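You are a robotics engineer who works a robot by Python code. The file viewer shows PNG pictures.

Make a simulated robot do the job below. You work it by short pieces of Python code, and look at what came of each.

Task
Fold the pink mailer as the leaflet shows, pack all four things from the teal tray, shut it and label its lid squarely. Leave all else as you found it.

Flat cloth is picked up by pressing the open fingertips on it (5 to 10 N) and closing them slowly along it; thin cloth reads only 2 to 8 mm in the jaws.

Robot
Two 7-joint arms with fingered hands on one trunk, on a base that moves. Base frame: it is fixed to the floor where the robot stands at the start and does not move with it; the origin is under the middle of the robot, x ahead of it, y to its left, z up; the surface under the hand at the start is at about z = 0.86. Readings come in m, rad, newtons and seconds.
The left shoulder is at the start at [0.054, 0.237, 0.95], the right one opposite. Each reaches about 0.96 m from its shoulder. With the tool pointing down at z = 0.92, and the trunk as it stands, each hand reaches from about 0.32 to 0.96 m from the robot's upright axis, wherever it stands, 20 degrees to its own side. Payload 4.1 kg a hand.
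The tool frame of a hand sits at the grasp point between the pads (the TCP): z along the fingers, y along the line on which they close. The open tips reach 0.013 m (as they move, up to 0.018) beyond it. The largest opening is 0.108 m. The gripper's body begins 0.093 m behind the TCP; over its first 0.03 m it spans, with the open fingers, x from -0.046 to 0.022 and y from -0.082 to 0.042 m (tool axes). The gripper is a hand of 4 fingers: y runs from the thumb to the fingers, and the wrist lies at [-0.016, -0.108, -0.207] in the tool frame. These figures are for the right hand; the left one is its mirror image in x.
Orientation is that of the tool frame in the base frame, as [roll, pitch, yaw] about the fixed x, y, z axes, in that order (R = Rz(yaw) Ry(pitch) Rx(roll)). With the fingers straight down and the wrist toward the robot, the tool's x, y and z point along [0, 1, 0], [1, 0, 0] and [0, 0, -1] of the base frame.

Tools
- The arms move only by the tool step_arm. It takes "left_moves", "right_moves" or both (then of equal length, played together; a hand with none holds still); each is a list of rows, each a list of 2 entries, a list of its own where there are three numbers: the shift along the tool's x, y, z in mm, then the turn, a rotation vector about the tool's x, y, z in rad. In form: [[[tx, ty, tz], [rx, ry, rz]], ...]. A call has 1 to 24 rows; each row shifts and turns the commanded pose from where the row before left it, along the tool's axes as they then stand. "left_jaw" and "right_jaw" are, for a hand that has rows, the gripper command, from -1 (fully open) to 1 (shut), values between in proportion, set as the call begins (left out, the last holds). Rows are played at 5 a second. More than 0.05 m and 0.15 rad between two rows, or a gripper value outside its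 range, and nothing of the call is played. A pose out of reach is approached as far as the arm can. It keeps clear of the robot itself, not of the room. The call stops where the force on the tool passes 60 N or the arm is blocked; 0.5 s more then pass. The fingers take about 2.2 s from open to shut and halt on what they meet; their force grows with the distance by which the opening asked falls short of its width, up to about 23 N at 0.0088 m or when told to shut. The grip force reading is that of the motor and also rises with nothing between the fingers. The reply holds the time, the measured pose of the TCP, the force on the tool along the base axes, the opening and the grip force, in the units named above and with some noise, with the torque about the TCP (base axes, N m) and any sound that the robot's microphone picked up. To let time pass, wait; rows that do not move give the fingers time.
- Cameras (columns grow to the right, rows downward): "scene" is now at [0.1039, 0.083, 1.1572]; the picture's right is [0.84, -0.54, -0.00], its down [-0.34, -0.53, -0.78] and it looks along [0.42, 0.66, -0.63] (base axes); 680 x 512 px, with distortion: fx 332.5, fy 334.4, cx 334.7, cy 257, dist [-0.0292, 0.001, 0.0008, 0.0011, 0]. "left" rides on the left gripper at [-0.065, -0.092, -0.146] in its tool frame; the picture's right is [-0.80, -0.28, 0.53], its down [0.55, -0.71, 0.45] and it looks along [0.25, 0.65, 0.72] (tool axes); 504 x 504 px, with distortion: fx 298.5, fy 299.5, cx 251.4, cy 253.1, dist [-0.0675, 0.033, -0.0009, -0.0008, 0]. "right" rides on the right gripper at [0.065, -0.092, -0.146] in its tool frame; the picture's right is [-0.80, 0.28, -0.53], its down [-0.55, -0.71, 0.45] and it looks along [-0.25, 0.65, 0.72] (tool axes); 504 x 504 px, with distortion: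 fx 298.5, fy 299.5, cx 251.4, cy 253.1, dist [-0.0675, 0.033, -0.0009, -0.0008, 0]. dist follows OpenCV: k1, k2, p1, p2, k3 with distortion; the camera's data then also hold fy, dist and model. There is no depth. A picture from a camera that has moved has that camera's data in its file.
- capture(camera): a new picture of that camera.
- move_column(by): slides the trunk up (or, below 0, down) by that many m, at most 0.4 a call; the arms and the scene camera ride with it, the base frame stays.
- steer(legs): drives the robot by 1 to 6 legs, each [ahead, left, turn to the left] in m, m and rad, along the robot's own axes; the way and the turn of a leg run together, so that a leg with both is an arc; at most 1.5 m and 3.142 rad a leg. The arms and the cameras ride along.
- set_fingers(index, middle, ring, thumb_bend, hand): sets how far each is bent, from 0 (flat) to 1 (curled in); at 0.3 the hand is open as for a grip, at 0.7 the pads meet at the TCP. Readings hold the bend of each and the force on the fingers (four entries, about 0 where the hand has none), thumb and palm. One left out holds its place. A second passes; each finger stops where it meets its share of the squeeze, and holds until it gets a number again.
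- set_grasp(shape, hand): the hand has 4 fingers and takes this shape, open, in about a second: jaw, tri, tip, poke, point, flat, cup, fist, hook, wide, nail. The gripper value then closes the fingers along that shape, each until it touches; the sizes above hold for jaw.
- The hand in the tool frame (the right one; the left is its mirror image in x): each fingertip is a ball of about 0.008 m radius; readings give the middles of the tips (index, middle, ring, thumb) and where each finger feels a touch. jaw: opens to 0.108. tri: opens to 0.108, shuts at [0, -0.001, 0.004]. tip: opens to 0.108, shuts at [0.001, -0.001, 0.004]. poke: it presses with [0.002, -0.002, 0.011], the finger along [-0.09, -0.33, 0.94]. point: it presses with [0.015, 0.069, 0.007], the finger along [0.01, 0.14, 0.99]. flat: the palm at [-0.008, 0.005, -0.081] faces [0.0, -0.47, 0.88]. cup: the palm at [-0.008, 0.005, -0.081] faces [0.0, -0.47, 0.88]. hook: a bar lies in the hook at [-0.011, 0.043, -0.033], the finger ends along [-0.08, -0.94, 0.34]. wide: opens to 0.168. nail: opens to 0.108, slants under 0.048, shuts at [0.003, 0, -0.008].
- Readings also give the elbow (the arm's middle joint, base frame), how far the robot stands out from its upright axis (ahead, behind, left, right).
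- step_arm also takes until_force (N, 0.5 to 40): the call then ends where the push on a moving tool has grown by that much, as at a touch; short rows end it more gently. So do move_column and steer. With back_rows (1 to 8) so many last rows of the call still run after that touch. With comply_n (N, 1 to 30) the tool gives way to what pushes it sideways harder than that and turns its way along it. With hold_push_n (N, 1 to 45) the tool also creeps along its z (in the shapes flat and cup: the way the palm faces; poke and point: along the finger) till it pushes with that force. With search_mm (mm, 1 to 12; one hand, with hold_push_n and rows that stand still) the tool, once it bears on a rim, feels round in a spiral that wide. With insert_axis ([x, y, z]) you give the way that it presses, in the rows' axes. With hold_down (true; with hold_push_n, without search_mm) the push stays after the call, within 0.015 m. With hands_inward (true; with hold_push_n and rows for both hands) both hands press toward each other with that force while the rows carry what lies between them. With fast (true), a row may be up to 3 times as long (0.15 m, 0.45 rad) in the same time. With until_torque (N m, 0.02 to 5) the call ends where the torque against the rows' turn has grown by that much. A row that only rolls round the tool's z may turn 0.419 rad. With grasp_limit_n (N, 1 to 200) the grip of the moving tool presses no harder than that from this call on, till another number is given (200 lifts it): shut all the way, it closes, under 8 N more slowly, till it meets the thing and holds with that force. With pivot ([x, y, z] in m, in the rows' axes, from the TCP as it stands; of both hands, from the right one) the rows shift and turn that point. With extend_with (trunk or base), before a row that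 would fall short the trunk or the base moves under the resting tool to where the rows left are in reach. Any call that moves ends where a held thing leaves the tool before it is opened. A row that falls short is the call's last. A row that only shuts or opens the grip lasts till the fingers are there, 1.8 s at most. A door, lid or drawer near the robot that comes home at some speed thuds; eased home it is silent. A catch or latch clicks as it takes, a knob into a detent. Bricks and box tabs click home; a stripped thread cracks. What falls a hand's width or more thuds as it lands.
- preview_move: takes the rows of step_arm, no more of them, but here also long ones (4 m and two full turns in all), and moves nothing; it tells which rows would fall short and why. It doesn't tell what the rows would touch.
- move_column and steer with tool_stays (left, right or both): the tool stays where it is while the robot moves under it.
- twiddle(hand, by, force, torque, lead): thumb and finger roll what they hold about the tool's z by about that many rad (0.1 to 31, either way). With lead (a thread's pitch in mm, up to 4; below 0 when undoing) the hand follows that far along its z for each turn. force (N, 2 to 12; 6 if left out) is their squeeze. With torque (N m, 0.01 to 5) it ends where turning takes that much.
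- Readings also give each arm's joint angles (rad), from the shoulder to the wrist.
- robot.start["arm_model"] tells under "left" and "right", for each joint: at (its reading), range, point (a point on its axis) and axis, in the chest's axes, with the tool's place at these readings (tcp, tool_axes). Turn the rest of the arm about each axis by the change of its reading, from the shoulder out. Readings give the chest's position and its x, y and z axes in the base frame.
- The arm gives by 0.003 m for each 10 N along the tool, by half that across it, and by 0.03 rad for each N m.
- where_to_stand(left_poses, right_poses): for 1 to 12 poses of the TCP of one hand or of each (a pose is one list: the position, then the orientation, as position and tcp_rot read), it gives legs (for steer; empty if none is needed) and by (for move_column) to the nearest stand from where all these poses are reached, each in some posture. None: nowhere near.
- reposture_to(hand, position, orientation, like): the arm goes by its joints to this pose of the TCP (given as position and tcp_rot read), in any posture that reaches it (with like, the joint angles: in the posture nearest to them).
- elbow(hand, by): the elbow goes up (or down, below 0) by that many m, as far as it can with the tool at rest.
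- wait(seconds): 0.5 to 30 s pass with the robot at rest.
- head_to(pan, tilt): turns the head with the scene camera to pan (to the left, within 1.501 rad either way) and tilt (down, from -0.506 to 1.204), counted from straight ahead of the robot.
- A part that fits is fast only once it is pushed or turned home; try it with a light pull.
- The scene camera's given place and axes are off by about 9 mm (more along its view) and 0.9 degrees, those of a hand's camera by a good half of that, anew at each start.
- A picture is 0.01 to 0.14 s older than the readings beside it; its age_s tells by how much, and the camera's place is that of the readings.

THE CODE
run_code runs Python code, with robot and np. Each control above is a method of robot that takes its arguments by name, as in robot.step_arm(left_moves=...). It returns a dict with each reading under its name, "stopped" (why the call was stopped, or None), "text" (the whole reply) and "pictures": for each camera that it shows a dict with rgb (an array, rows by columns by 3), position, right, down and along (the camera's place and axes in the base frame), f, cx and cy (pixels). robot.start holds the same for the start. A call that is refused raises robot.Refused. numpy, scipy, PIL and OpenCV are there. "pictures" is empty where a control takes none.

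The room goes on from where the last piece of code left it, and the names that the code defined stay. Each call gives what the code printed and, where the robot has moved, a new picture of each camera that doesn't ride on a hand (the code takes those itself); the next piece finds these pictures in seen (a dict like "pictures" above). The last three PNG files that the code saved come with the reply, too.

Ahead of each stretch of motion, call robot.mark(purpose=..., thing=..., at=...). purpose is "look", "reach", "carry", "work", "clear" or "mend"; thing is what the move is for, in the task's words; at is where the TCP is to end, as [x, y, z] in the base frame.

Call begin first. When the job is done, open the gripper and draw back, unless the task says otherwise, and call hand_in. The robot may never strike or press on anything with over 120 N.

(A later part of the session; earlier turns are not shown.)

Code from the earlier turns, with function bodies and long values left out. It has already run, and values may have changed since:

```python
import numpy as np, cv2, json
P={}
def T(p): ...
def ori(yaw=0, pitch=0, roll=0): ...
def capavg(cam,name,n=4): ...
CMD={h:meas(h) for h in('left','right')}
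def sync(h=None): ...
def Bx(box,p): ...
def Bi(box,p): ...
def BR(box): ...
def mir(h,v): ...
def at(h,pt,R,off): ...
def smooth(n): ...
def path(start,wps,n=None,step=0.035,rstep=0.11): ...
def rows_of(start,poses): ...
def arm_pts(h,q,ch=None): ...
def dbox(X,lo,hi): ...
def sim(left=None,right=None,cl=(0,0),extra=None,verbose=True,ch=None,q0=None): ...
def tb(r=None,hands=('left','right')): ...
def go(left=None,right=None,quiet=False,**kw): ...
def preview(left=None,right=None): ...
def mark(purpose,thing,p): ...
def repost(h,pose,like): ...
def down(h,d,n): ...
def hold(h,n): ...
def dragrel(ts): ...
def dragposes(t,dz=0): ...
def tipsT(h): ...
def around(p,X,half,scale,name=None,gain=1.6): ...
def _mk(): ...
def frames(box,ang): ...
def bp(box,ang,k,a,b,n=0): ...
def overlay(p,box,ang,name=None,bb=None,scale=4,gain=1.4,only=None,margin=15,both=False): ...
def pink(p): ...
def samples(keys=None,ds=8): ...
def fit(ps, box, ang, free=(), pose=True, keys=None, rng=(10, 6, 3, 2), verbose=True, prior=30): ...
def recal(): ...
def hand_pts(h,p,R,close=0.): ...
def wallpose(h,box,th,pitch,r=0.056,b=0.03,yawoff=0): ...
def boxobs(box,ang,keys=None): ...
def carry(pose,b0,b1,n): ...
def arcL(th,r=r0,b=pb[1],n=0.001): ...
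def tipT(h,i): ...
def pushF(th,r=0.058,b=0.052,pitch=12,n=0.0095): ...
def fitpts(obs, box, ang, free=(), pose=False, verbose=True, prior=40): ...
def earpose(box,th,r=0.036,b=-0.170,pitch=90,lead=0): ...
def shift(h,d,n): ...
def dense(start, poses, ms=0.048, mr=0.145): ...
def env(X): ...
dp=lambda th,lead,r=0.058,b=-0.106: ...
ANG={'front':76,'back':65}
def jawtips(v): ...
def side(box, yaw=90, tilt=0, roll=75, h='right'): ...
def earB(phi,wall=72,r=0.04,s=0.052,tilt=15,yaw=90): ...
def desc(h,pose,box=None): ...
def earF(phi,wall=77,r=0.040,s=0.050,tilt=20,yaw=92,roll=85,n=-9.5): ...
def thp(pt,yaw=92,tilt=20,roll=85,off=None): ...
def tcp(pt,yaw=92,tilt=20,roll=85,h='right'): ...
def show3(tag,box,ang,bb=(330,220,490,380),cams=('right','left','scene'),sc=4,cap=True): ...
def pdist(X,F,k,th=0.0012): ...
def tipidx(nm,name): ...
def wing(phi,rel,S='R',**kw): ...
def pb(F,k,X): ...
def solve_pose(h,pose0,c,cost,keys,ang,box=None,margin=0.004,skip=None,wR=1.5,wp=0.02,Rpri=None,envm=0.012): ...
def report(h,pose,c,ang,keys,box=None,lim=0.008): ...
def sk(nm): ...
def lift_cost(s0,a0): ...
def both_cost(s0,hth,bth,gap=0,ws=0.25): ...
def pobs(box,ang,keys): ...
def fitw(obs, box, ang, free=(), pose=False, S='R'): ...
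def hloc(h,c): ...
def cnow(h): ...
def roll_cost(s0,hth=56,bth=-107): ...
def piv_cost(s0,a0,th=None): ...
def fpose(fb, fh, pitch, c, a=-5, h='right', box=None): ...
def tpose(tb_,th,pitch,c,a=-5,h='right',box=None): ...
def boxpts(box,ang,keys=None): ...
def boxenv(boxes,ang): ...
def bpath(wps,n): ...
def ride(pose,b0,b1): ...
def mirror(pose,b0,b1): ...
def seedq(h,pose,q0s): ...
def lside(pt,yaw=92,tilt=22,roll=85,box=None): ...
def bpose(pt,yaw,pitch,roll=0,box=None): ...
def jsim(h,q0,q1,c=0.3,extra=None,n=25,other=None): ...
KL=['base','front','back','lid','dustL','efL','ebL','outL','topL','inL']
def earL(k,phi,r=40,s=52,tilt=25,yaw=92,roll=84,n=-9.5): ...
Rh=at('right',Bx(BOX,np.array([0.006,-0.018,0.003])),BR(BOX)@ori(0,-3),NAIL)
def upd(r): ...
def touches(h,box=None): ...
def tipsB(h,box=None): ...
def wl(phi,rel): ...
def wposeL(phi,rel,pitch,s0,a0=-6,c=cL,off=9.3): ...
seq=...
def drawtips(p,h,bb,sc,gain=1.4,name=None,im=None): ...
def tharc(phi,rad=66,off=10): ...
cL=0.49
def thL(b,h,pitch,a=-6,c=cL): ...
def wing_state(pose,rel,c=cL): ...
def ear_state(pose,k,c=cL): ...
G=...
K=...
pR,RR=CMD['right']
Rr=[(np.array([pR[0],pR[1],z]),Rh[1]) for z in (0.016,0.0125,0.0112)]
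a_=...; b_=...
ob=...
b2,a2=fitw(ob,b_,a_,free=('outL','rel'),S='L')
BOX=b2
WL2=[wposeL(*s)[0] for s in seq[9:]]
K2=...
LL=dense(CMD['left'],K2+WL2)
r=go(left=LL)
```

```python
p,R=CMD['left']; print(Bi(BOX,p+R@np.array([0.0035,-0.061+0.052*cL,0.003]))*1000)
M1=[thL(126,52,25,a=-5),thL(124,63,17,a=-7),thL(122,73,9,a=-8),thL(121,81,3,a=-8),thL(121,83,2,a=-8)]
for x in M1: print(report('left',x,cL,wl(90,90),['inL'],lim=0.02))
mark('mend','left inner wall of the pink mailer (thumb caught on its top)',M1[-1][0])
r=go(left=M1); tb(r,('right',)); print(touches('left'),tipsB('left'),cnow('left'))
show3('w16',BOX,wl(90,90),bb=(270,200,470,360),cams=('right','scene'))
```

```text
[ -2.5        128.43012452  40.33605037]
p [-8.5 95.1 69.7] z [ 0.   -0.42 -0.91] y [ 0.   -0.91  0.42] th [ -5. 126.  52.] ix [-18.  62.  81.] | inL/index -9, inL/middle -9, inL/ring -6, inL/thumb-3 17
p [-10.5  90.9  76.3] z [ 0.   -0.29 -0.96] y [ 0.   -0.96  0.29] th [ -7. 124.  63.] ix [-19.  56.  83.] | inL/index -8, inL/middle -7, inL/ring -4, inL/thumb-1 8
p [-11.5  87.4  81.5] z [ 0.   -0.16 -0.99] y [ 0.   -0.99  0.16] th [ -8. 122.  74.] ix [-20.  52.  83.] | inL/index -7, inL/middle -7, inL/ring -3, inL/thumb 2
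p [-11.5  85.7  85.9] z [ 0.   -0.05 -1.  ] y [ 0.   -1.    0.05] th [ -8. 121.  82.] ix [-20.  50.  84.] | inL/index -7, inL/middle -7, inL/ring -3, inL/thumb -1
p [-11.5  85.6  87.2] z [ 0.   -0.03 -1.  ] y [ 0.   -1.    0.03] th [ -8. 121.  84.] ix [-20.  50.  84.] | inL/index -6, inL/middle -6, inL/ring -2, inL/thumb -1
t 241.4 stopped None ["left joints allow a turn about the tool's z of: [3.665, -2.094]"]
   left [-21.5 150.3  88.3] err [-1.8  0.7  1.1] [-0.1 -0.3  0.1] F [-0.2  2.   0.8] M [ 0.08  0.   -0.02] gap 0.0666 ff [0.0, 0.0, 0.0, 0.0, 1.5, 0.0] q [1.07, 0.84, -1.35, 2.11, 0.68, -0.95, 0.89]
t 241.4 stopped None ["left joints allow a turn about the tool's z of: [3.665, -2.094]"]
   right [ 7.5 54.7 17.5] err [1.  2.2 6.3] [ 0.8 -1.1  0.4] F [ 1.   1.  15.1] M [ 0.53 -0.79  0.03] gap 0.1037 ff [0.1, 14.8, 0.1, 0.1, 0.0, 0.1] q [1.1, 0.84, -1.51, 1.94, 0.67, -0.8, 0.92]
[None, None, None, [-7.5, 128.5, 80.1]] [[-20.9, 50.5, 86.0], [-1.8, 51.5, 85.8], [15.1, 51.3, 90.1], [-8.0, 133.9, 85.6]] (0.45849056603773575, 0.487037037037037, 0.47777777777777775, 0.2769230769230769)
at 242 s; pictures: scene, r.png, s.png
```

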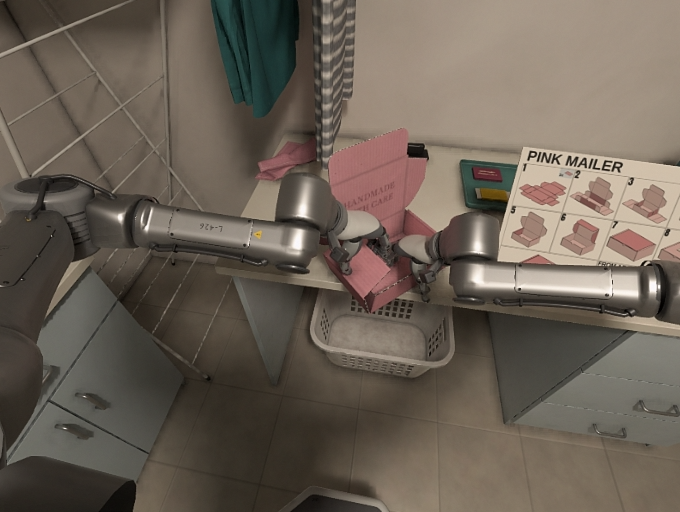

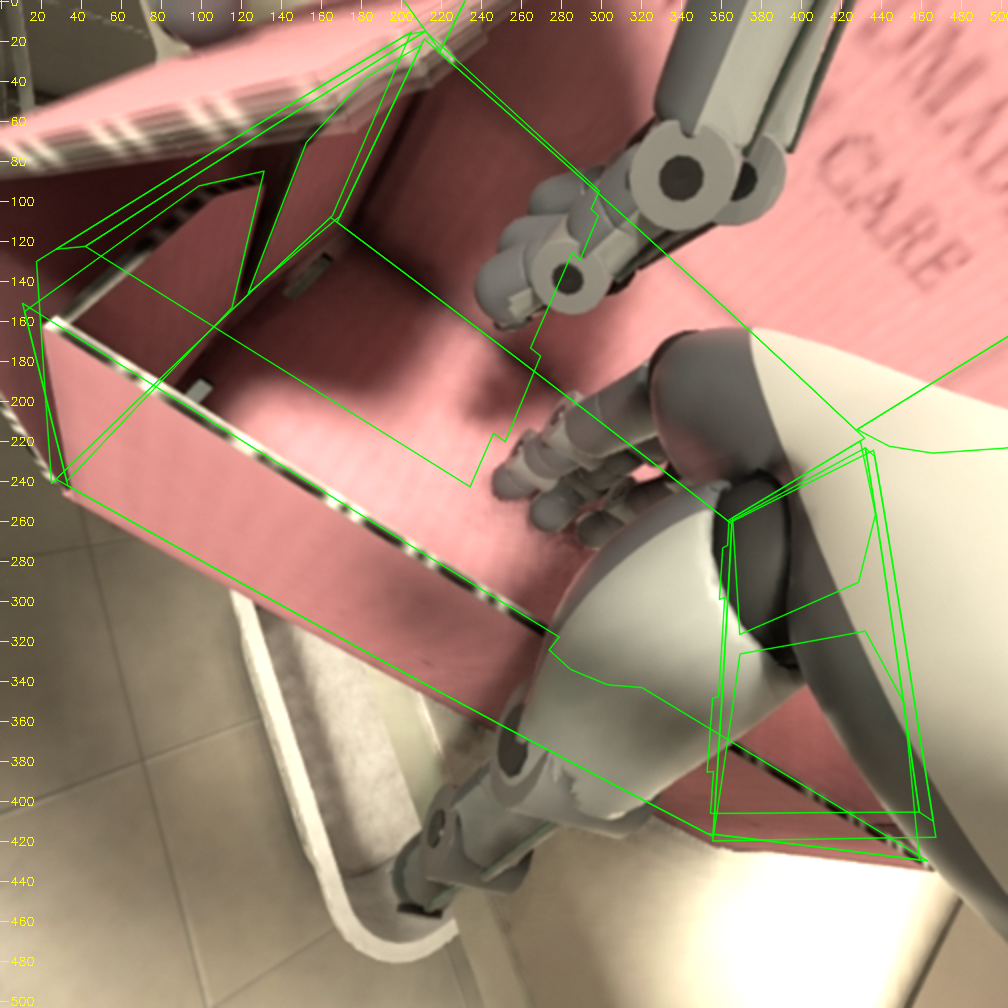

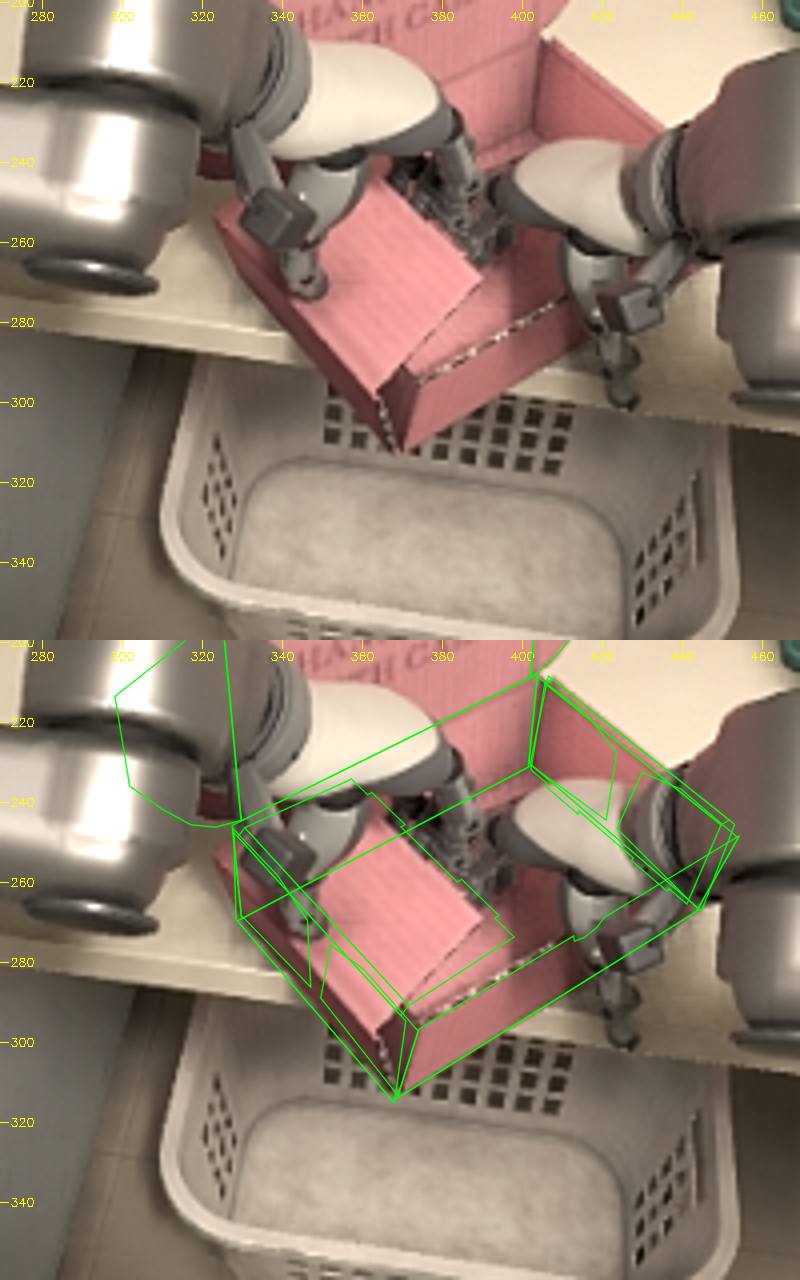

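```python
pr=capavg('right','r_w16'); ps=capavg('scene','s_w16')
b_,a_=fit([ps,pr],BOX,wl(76,70),free=('back','front'),keys=['lid','tuck','dustR','front','outR','topR'])
ob=[('s_w16','outL',(-76,191.5),(364,298.5)),('s_w16','inL',(-69,269),(390,269)),('s_w16','base',(-74.5,116.5),(369.5,313)),('s_w16','outL',(76,191.5),(323,254.5))]
b2,a2=fitw(ob,b_,a_,free=('outL','rel'),S='L'); BOX=b2; ANG.update(back=a2['back'],front=a2['front'])
def fgL(b,h,pitch,a=-8,c=cL):
    R=BR(BOX)@ori(-90,pitch); return Bx(BOX,np.array([a,b,h])/1000)-R@np.array([0,0.0615-0.0535*c,0.004]),R
N=[fgL(62,92,4),fgL(78,104,9),fgL(95,122,16),fgL(112,143,24),fgL(135,158,32),fgL(165,160,40),fgL(190,145,48),fgL(198,125,55)]
for x in N:
    f,j=wing_state(x,52,0.35); f=max(f,48)
    print('phi',f,report('left',x,(0.46,0.49,0.48,0.35),wl(f,52),['outL','inL','dustL','lid','front','back'],lim=0.015).split('th ')[1])
q=sim(left=N,cl=(0.5,0))
mark('mend','left inner wall of the pink mailer',N[-1][0])
r=go(left=N); tb(r,('right',)); print(touches('left'),tipsB('left'),cnow('left'))
show3('w17',BOX,wl(50,50),bb=(270,200,470,360),cams=('right','scene'))
```

```text
fit box [0.0465, 0.0938, 44.1982] {'back': np.float64(83.8), 'front': np.float64(84.4)} n [93, 51] med 0.43 {'back': 0, 'front': 66}
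fitw [0.0465, 0.0938, 44.1982] {'front': 84.4, 'back': 83.8, 'ebR': 90.0, 'efR': 90.0, 'outR': 90.0, 'topR': 90.0, 'inR': 90.0, 'ebL': 76.0, 'efL': 76.0, 'outL': 76.7, 'topL': 35.2, 'inL': 35.2} res [0.9, 1.8, -0.2, 0.2, -0.9, 2.5, -0.7, -2.4]
phi 76.0 [ -3. 140.  88.] ix [-17.  61.  92.] | outL/thumb 5, inL/thumb 0
phi 62.0 [ -3. 155.  93.] ix [-17.  77. 104.] | inL/thumb 1
phi 49.0 [ -3. 171. 102.] ix [-17.  94. 122.] | inL/thumb 0
phi 48 [ -3. 184. 113.] ix [-17. 111. 144.] | inL/thumb 14
phi 48 [ -3. 202. 118.] ix [-17. 134. 159.] | 
phi 48 [ -3. 226. 111.] ix [-17. 164. 161.] | 
phi 48 [ -3. 243.  88.] ix [-17. 189. 146.] | 
phi 48 [ -3. 244.  62.] ix [-17. 197. 126.] | 
  n 8 joint margin {'left': (np.float64(0.18), 4)} {'left': [-0.11, 0.74, -0.56, 2.1, -0.48, 0.1, 1.01]}
   hands 33@0 index/palm
t 244.6 stopped None ["left joints allow a turn about the tool's z of: [4.363, -1.571]"]
   left [-115.5  247.1   98.8] err [-1.8  0.1  0.4] [-0.2 -0.1 -0. ] F [ 0.5 -0.2  0. ] M [ 0.01 -0.   -0.05] gap 0.0563 ff [0.1, 0.0, 0.0, 0.1, 0.1, 0.0] q [-0.11, 0.74, -0.58, 2.12, -0.37, 0.08, 0.9]
t 244.6 stopped None ["left joints allow a turn about the tool's z of: [4.363, -1.571]"]
   right [ 6.7 55.3 16.5] err [0.2 2.7 5.3] [ 0.6 -1.2  0.4] F [-2.8 -0.8 15.9] M [ 0.51 -0.82 -0.02] gap 0.1036 ff [0.0, 15.9, 0.0, 0.1, 0.0, 0.0] q [1.1, 0.84, -1.52, 1.93, 0.67, -0.79, 0.91]
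[] [[-17.9, 198.8, 126.8], [1.2, 199.2, 125.9], [18.2, 202.4, 128.7], [-6.3, 240.5, 66.9]] (0.45849056603773575, 0.487037037037037, 0.47777777777777775, 0.47500000000000003)
at 245 s; pictures: scene, r.png, s.png
```

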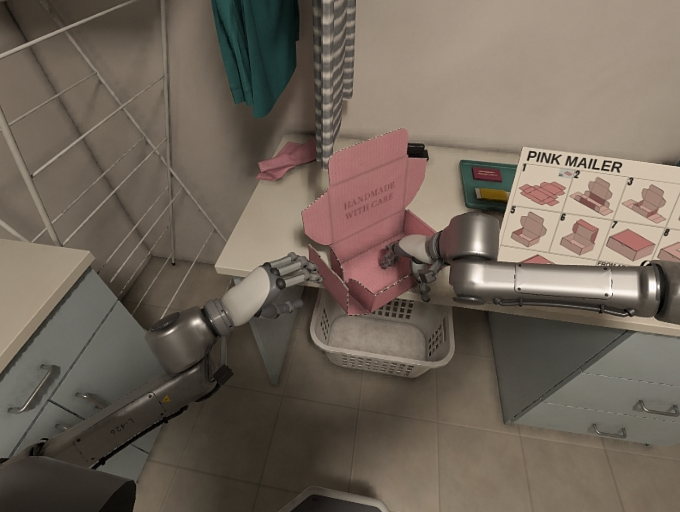

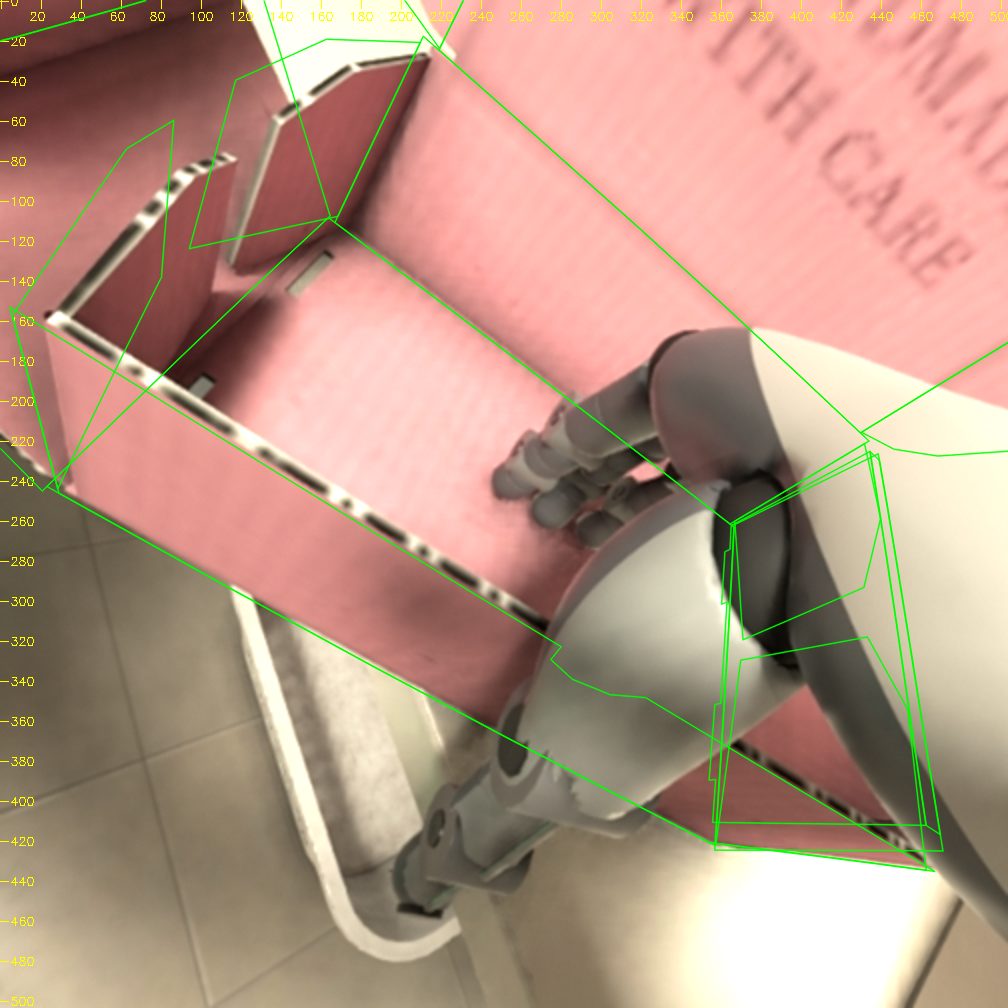

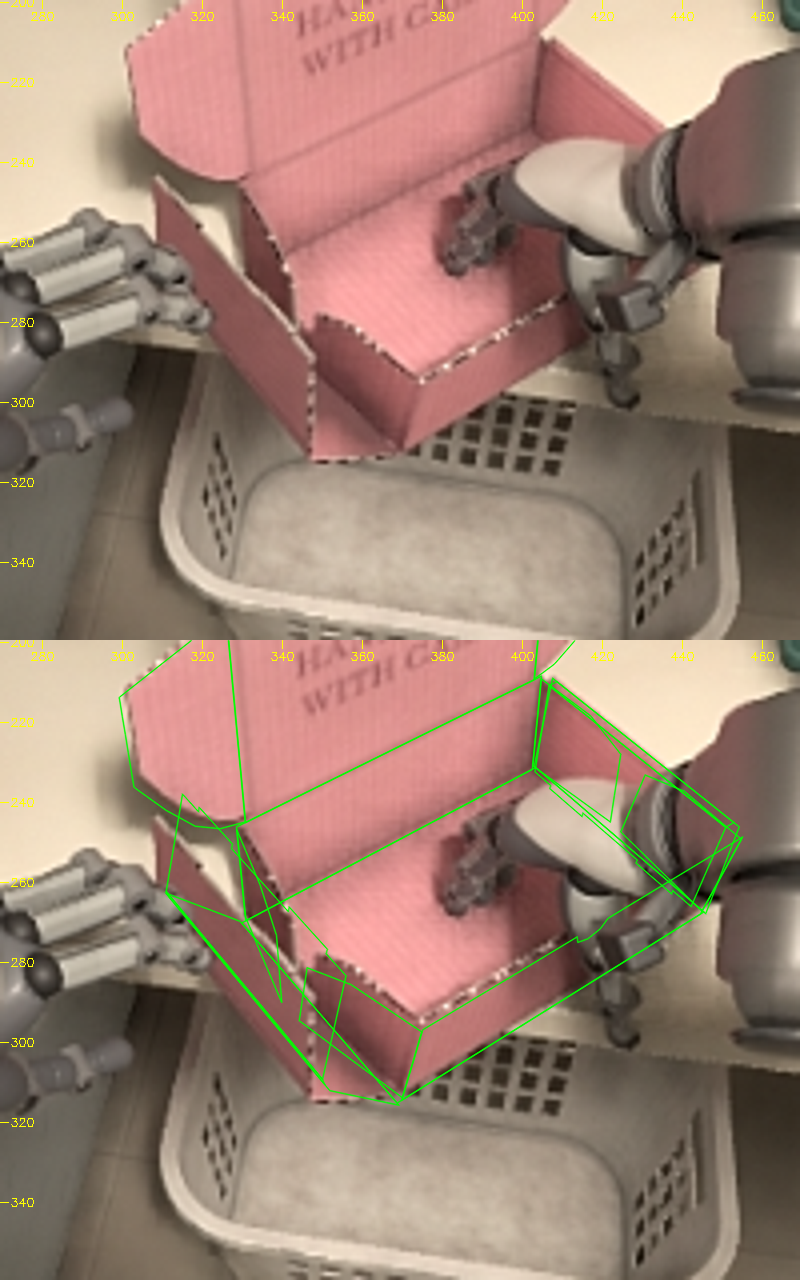

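```python
ob=[('s_w17','outL',(-76,191.5),(347,314.8)),('s_w17','inL',(-69,269),(348,289)),('s_w17','inL',(69,269),(309,243.5)),('s_w17','base',(-74.5,116.5),(369.5,313)),
    ('s_w17','front',(-148.5,113.5),(374.3,294.8)),('s_w17','back',(148.5,113.5),(330,245)),('s_w17','outR',(76,-191.5),(408.5,209.5)),
    ('r_w17','base',(24,110),(144.5,145)),('r_w17','base',(54,110),(164,126.5)),('r_w17','base',(-24,110),(104,188.5)),('r_w17','front',(-148.5,113.5),(25,158)),('r_w17','back',(148.5,113.5),(215,27)),
    ('r_w17','efL',(-131,184),(116,79)),('r_w17','ebL',(131,184),(139,59)),('r_w17','ebL',(77.5,184),(115,132))]
b2,a2=fitw(ob,BOX,wl(43,48),free=('outL','rel','efL','ebL','front','back'),S='L',pose=True)
for k in('efL','ebL'):
    sg=1 if k=='ebL' else -1; x=bp(b2,a2,k,sg*77.5,184); print(k,np.round(Bi(b2,x)*1000,1),np.round(pb(frames(b2,a2),'outL',x),1))
BOX=b2; ANG.update(front=a2['front'],back=a2['back'])
seq2=[(43,47,56,46),(52,49,55,45),(62,51,53,44),(72,54,51,43),(81,58,48,42),(88,65,44,42),(90,78,39,41),(90,92,35,40),(90,105,33,40)]
WL=[]
for s in seq2:
    po,A=wposeL(*s,c=0.475); WL.append(po); print(s[:2],report('left',po,0.475,A,KL,lim=0.012))
overlay(P['r_w17'],BOX,a2,'r',scale=3,bb=(0,0,300,280))
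```

```text
fitw [0.0505, 0.0918, 44.0482] {'front': 84.9, 'back': 84.0, 'ebR': 90.0, 'efR': 90.0, 'outR': 90.0, 'topR': 90.0, 'inR': 90.0, 'ebL': 80.0, 'efL': 81.2, 'outL': 39.1, 'topL': 27.4, 'inL': 27.4} res [1.5, 0.8, 0.5, 0.5, -0.2, -0.0, 0.1, 0.6, 1.5, 0.2, -0.2, -0.1, 0.0, -1.5, 0.2, 3.1, 0.5, 1.4, 0.7, 1.2, -0.3, -1.4, 2.6, -5.2, 1.6, -2.7, 0.4, -1.6, -2.6, 4.5]
efL [ -5.4 124.3  10.2] [ -5.4 128.4   2.2]
ebL [  5.8 125.8  11.3] [  5.8 130.2   2.1]
(43, 47) p [ -6.  206.7  76.4] z [ 0.   -0.83 -0.56] y [ 0.   -0.56  0.83] th [ -2. 225.  45.] ix [-15. 183. 104.] | inL/index -0, inL/middle -1, inL/ring 3
(52, 49) p [ -6.  188.7  85.1] z [ 0.   -0.82 -0.57] y [ 0.   -0.57  0.82] th [ -2. 208.  54.] ix [-15. 165. 112.] | inL/index -0, inL/middle -1, inL/ring 3
(62, 51) p [ -6.  168.3  91.4] z [ 0.  -0.8 -0.6] y [ 0.  -0.6  0.8] th [ -2. 188.  61.] ix [-15. 144. 118.] | inL/index -0, inL/middle -0, inL/ring 3
(72, 54) p [ -6.  146.7  93.5] z [ 0.   -0.78 -0.63] y [ 0.   -0.63  0.78] th [ -2. 168.  64.] ix [-15. 121. 119.] | inL/index -0, inL/middle -0, inL/ring 4
(81, 58) p [ -6.  127.5  91.6] z [ 0.   -0.74 -0.67] y [ 0.   -0.67  0.74] th [ -2. 150.  63.] ix [-15. 101. 116.] | inL/index -0, inL/middle -0, inL/ring 4
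(88, 65) p [ -6.  111.4  86.7] z [ 0.   -0.69 -0.72] y [ 0.   -0.72  0.69] th [ -2. 136.  60.] ix [-15.  83. 109.] | efL/thumb 11, outL/thumb 7, inL/index -0, inL/middle -0, inL/ring 4
(90, 78) p [ -6.  104.8  79.1] z [ 0.   -0.63 -0.78] y [ 0.   -0.78  0.63] th [ -2. 131.  54.] ix [-15.  74.  99.] | efL/thumb 9, ebL/thumb 11, outL/thumb 5, inL/index -1, inL/middle -0, inL/ring 3
(90, 92) p [ -6.  103.4  71. ] z [ 0.   -0.57 -0.82] y [ 0.   -0.82  0.57] th [ -2. 132.  48.] ix [-15.  72.  88.] | efL/thumb 9, ebL/thumb 11, outL/thumb 5, inL/index -1, inL/middle -0, inL/ring 3
(90, 105) p [ -6.  102.7  62.3] z [ 0.   -0.54 -0.84] y [ 0.   -0.84  0.54] th [ -2. 132.  40.] ix [-15.  71.  78.] | efL/thumb 9, ebL/thumb 11, outL/thumb 5, inL/index -1, inL/middle -0, inL/ring 2
at 245 s; pictures: r.png
```

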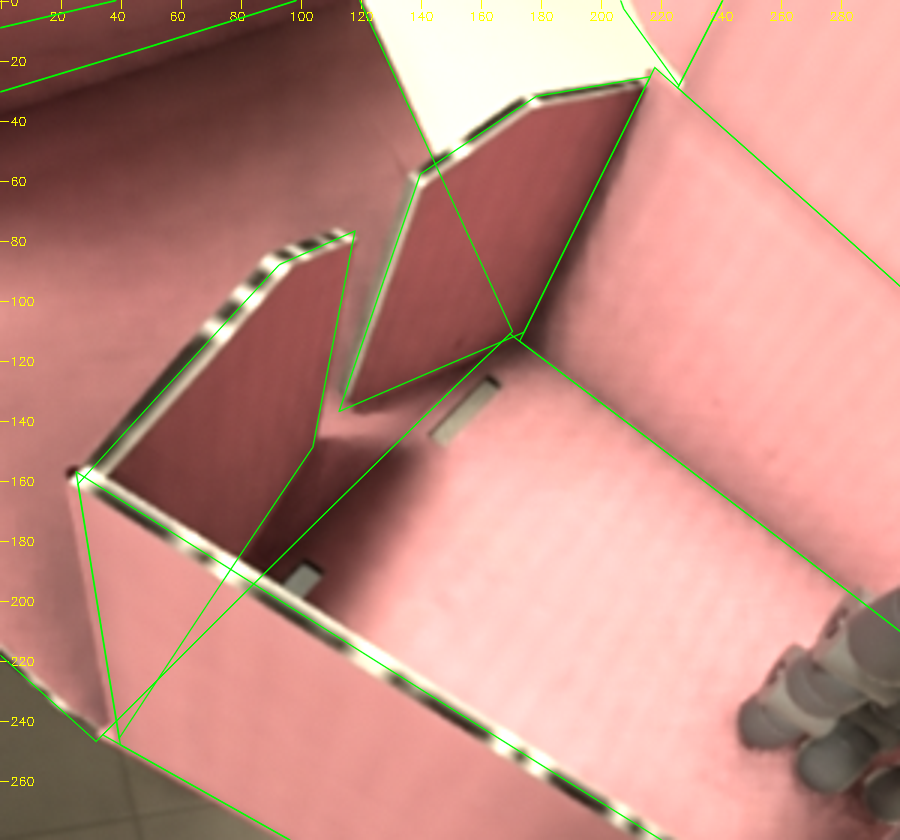

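```python
mark('work','left side wall of the pink mailer',WL[-1][0])
L1=[fgL(193,108,56,a=-6,c=0.475),WL[0],wposeL(48,48,55.5,45,c=0.475)[0],WL[1],wposeL(55,50,54.5,44,c=0.475)[0]]
r=go(left=L1); tb(r,('right',)); print(touches('left'),tipsB('left'))
show3('w18',BOX,wing(53,53,'L',efL=84,ebL=83),bb=(270,200,470,360),cams=('right','scene'))
```

```text
t 246.1 stopped None ["left joints allow a turn about the tool's z of: [4.887, -1.396]"]
   left [-82.9 218.3  88.5] err [-2.3 -0.5  1.8] [-0.2 -0.4  0.1] F [-0.6  0.   1.1] M [ 0.01 -0.02  0.02] gap 0.0556 ff [0.4, 0.1, 0.0, 0.1, 0.0, 0.0] q [-0.0, 0.68, -0.64, 2.04, -0.37, 0.04, 0.89]
t 246.1 stopped None ["left joints allow a turn about the tool's z of: [4.887, -1.396]"]
   right [ 6.5 54.8 16.4] err [-0.   2.3  5.2] [ 0.6 -1.   0.3] F [-3. -1. 16.] M [ 0.52 -0.79  0.04] gap 0.1037 ff [0.0, 15.7, 0.1, 0.0, 0.0, 0.0] q [1.1, 0.84, -1.52, 1.93, 0.67, -0.8, 0.92]
[[-21.1, 151.0, 111.6], None, None, None] [[-15.3, 158.3, 115.3], [2.4, 160.0, 115.5], [19.4, 163.2, 118.4], [-5.0, 201.5, 56.7]]
at 246 s; pictures: scene, r.png, s.png
```

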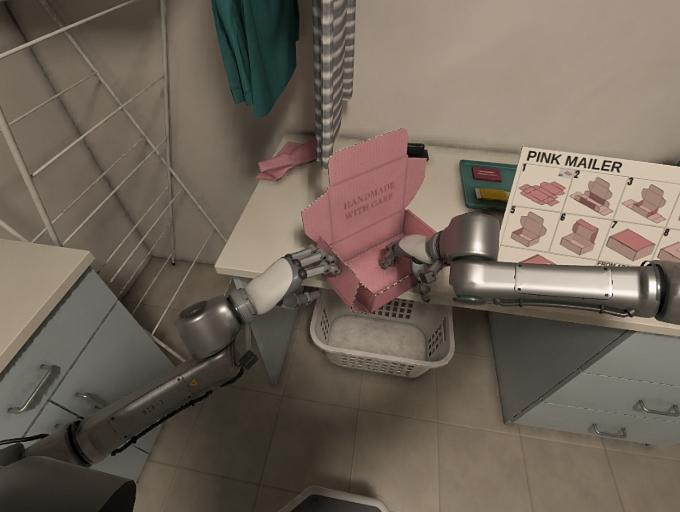

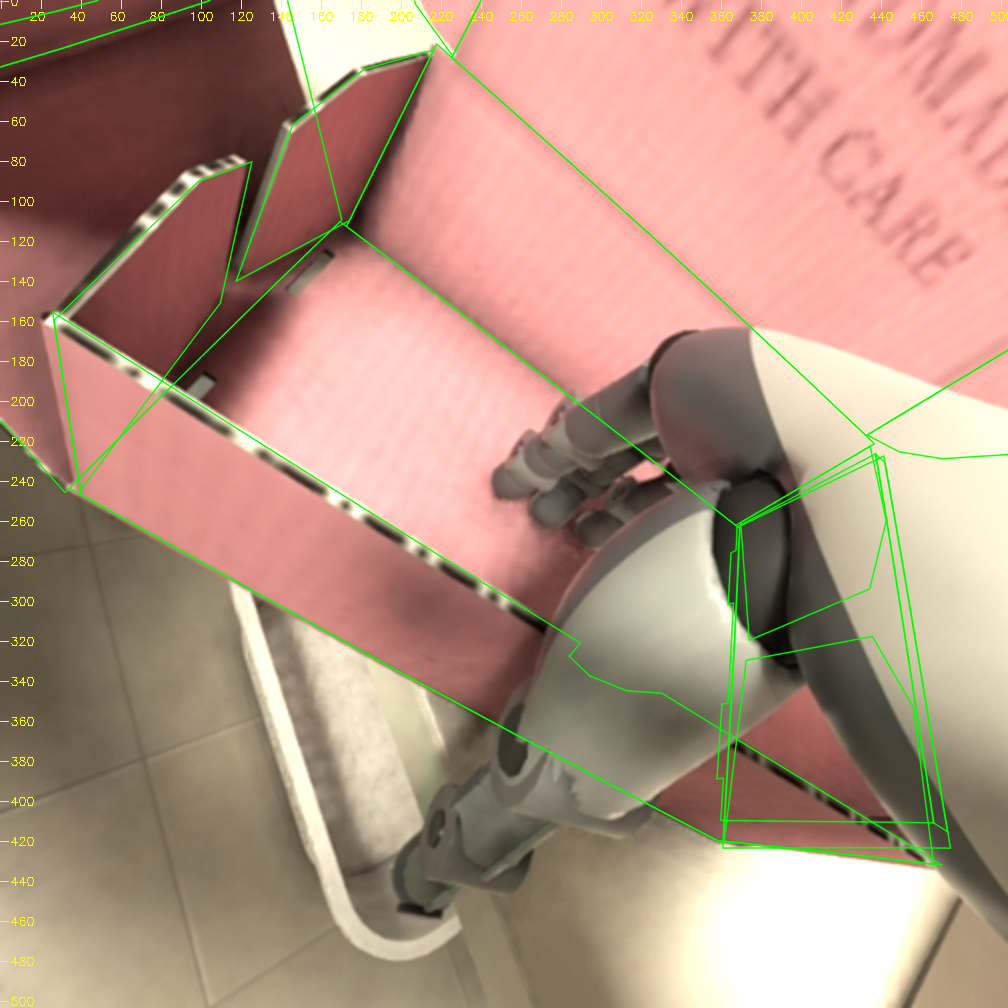

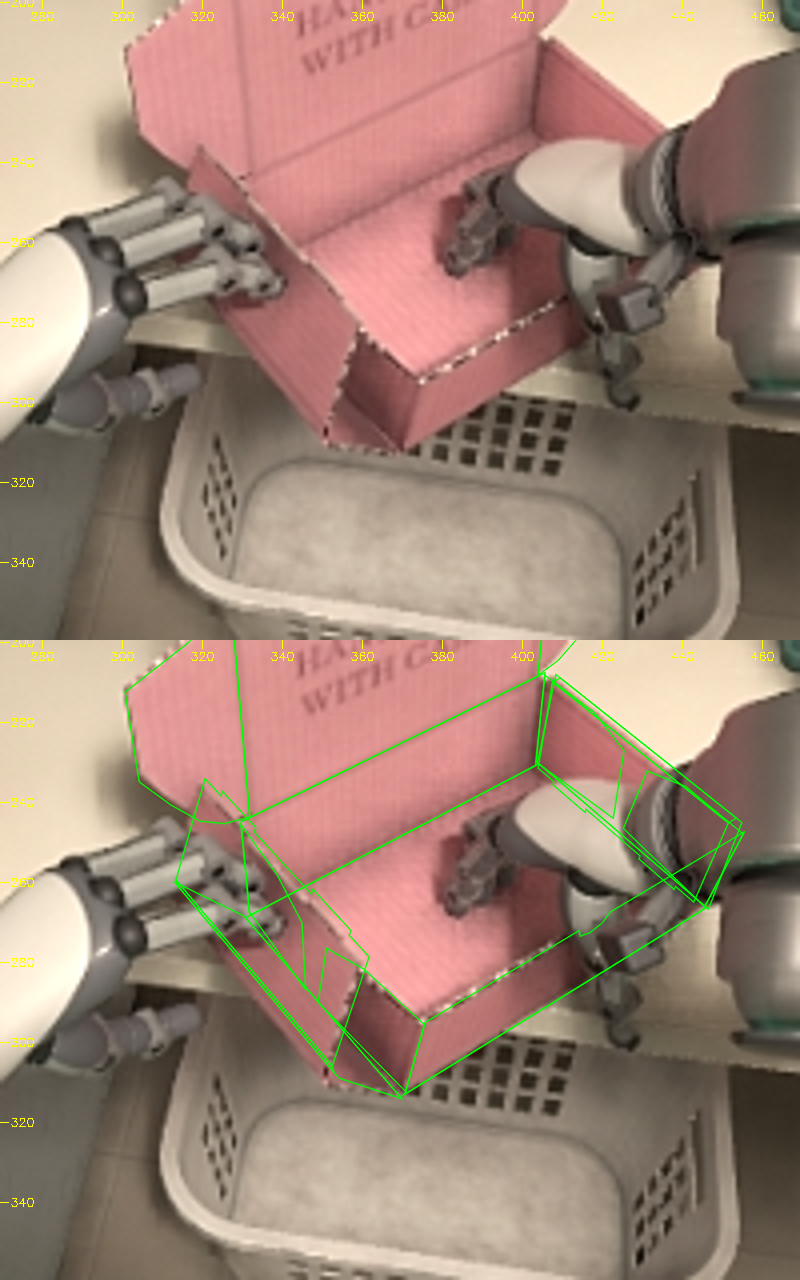

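```python
import inspect
A=wl(49,56); A.update(ebL=83,efL=83)
show3('c2a',BOX,A,bb=(300,200,520,400),sc=3)
tb()
print(np.round(tipsB('left',BOX),0))
for w in WL: print(np.round(Bi(BOX,w[0])*1000,1))
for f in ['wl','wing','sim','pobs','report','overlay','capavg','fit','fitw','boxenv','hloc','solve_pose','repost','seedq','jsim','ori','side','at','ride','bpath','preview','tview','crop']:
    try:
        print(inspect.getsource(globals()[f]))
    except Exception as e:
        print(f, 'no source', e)
```

```text
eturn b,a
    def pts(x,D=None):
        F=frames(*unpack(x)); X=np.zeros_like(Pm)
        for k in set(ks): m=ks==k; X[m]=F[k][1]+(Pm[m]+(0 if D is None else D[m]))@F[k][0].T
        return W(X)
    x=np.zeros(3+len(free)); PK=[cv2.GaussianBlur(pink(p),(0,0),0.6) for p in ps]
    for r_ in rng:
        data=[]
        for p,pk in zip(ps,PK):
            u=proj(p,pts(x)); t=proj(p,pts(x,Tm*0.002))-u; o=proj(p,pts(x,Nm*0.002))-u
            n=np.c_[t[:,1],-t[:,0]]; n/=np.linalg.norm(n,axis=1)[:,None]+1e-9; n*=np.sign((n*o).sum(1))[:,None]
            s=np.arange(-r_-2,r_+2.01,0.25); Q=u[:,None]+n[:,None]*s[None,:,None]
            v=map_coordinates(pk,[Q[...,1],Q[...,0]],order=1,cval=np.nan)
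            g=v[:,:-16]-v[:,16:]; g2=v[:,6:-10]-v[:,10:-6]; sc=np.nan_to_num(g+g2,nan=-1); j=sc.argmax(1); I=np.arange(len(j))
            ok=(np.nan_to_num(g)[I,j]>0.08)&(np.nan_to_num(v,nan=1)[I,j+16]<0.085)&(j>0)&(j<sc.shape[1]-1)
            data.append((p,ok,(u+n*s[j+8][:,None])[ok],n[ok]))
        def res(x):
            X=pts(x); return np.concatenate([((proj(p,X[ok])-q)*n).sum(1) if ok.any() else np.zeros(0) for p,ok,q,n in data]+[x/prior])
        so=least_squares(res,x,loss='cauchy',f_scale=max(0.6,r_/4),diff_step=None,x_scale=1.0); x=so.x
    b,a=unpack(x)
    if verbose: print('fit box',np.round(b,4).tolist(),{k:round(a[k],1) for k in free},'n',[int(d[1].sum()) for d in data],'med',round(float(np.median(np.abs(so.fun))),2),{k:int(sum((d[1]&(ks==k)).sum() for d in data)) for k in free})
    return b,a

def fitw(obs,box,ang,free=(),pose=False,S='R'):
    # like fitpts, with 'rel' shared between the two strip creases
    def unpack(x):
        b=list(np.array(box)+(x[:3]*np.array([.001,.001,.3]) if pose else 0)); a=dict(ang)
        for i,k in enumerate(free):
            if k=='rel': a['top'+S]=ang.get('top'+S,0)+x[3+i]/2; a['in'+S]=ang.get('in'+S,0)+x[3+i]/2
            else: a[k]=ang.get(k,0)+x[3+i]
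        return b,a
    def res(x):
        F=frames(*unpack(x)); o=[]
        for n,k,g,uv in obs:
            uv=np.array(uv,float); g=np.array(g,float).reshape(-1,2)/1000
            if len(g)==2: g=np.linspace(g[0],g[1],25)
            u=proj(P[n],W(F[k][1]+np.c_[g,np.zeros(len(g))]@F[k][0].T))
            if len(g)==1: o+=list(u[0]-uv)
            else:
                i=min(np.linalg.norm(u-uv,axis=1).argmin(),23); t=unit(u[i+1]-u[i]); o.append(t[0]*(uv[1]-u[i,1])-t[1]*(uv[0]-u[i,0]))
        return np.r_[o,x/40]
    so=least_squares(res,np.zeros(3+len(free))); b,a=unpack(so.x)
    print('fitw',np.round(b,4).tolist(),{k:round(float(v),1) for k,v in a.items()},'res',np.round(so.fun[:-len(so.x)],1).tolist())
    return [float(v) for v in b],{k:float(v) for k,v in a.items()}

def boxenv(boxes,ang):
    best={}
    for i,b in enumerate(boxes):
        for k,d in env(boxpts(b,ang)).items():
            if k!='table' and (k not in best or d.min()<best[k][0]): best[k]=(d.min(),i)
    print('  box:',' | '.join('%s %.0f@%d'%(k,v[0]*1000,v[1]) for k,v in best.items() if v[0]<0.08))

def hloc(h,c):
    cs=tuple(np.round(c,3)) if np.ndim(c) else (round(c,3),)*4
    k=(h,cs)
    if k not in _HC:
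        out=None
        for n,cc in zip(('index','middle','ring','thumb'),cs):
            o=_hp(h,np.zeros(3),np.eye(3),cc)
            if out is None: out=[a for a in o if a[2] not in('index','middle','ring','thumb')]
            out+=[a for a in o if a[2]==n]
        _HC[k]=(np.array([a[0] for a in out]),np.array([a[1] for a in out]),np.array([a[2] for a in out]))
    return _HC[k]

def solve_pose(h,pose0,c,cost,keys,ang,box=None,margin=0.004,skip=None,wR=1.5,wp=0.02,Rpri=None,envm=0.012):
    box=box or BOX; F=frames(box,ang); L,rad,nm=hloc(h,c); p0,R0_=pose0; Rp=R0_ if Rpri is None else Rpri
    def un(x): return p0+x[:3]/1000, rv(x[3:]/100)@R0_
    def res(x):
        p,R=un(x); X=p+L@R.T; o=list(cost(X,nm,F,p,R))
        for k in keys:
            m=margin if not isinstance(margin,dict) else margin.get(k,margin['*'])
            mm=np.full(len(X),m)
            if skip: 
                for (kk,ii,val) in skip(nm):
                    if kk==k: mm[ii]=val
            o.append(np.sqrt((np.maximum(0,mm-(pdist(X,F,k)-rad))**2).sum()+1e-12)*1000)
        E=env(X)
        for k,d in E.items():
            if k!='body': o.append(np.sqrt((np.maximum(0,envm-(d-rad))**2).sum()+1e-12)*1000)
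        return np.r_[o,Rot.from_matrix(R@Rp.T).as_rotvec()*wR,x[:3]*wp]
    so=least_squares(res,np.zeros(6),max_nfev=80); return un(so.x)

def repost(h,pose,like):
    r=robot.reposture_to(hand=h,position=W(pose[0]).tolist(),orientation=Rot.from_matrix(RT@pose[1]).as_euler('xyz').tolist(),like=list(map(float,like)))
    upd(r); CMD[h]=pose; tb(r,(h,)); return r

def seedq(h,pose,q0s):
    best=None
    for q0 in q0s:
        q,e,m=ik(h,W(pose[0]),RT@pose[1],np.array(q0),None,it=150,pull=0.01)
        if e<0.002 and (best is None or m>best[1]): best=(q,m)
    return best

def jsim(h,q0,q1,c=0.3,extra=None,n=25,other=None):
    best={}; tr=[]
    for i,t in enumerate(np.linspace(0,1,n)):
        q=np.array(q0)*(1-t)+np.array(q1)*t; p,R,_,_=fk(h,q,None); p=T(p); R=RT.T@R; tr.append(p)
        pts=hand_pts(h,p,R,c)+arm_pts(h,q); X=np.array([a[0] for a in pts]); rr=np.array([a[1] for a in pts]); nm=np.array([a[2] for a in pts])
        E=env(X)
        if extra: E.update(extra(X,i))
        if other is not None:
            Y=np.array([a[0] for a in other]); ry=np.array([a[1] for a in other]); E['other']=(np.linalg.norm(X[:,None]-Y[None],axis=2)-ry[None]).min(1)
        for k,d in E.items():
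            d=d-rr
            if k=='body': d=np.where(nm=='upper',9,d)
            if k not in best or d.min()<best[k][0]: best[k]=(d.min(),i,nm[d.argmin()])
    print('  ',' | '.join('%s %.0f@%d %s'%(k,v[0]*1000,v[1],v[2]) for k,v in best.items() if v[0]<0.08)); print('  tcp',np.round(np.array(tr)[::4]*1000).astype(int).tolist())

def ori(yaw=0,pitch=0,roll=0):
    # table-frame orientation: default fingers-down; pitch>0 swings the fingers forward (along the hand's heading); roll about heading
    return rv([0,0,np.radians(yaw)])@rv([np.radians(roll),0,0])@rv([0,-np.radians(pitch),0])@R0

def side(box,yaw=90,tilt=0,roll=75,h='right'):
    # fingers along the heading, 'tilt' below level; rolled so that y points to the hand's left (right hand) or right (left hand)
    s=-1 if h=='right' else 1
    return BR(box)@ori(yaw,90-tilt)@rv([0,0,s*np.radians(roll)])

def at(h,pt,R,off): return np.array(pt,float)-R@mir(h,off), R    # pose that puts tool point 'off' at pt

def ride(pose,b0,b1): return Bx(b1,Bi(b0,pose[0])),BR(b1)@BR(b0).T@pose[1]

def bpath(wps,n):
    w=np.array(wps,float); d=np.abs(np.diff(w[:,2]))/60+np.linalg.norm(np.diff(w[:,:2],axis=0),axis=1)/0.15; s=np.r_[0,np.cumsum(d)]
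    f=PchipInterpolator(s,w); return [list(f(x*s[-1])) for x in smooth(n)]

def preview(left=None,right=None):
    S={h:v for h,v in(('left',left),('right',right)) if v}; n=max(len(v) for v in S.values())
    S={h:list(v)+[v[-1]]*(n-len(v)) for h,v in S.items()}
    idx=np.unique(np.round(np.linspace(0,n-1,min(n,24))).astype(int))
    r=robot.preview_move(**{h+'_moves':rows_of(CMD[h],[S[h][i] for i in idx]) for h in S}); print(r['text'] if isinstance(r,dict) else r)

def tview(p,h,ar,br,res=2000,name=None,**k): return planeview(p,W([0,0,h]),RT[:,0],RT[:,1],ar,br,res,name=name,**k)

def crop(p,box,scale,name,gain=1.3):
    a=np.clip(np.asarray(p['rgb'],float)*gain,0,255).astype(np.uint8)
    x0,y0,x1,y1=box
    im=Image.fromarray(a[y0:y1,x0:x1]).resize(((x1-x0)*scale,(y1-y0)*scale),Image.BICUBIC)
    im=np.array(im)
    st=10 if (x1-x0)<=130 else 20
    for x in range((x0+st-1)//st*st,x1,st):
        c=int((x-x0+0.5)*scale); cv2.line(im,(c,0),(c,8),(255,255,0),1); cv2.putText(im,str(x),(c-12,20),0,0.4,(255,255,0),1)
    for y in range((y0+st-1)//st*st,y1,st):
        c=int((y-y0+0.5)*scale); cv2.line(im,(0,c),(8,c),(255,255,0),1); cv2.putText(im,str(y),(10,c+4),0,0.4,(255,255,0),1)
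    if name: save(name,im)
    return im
at 246 s; pictures: r.png, l.png, s.png
```

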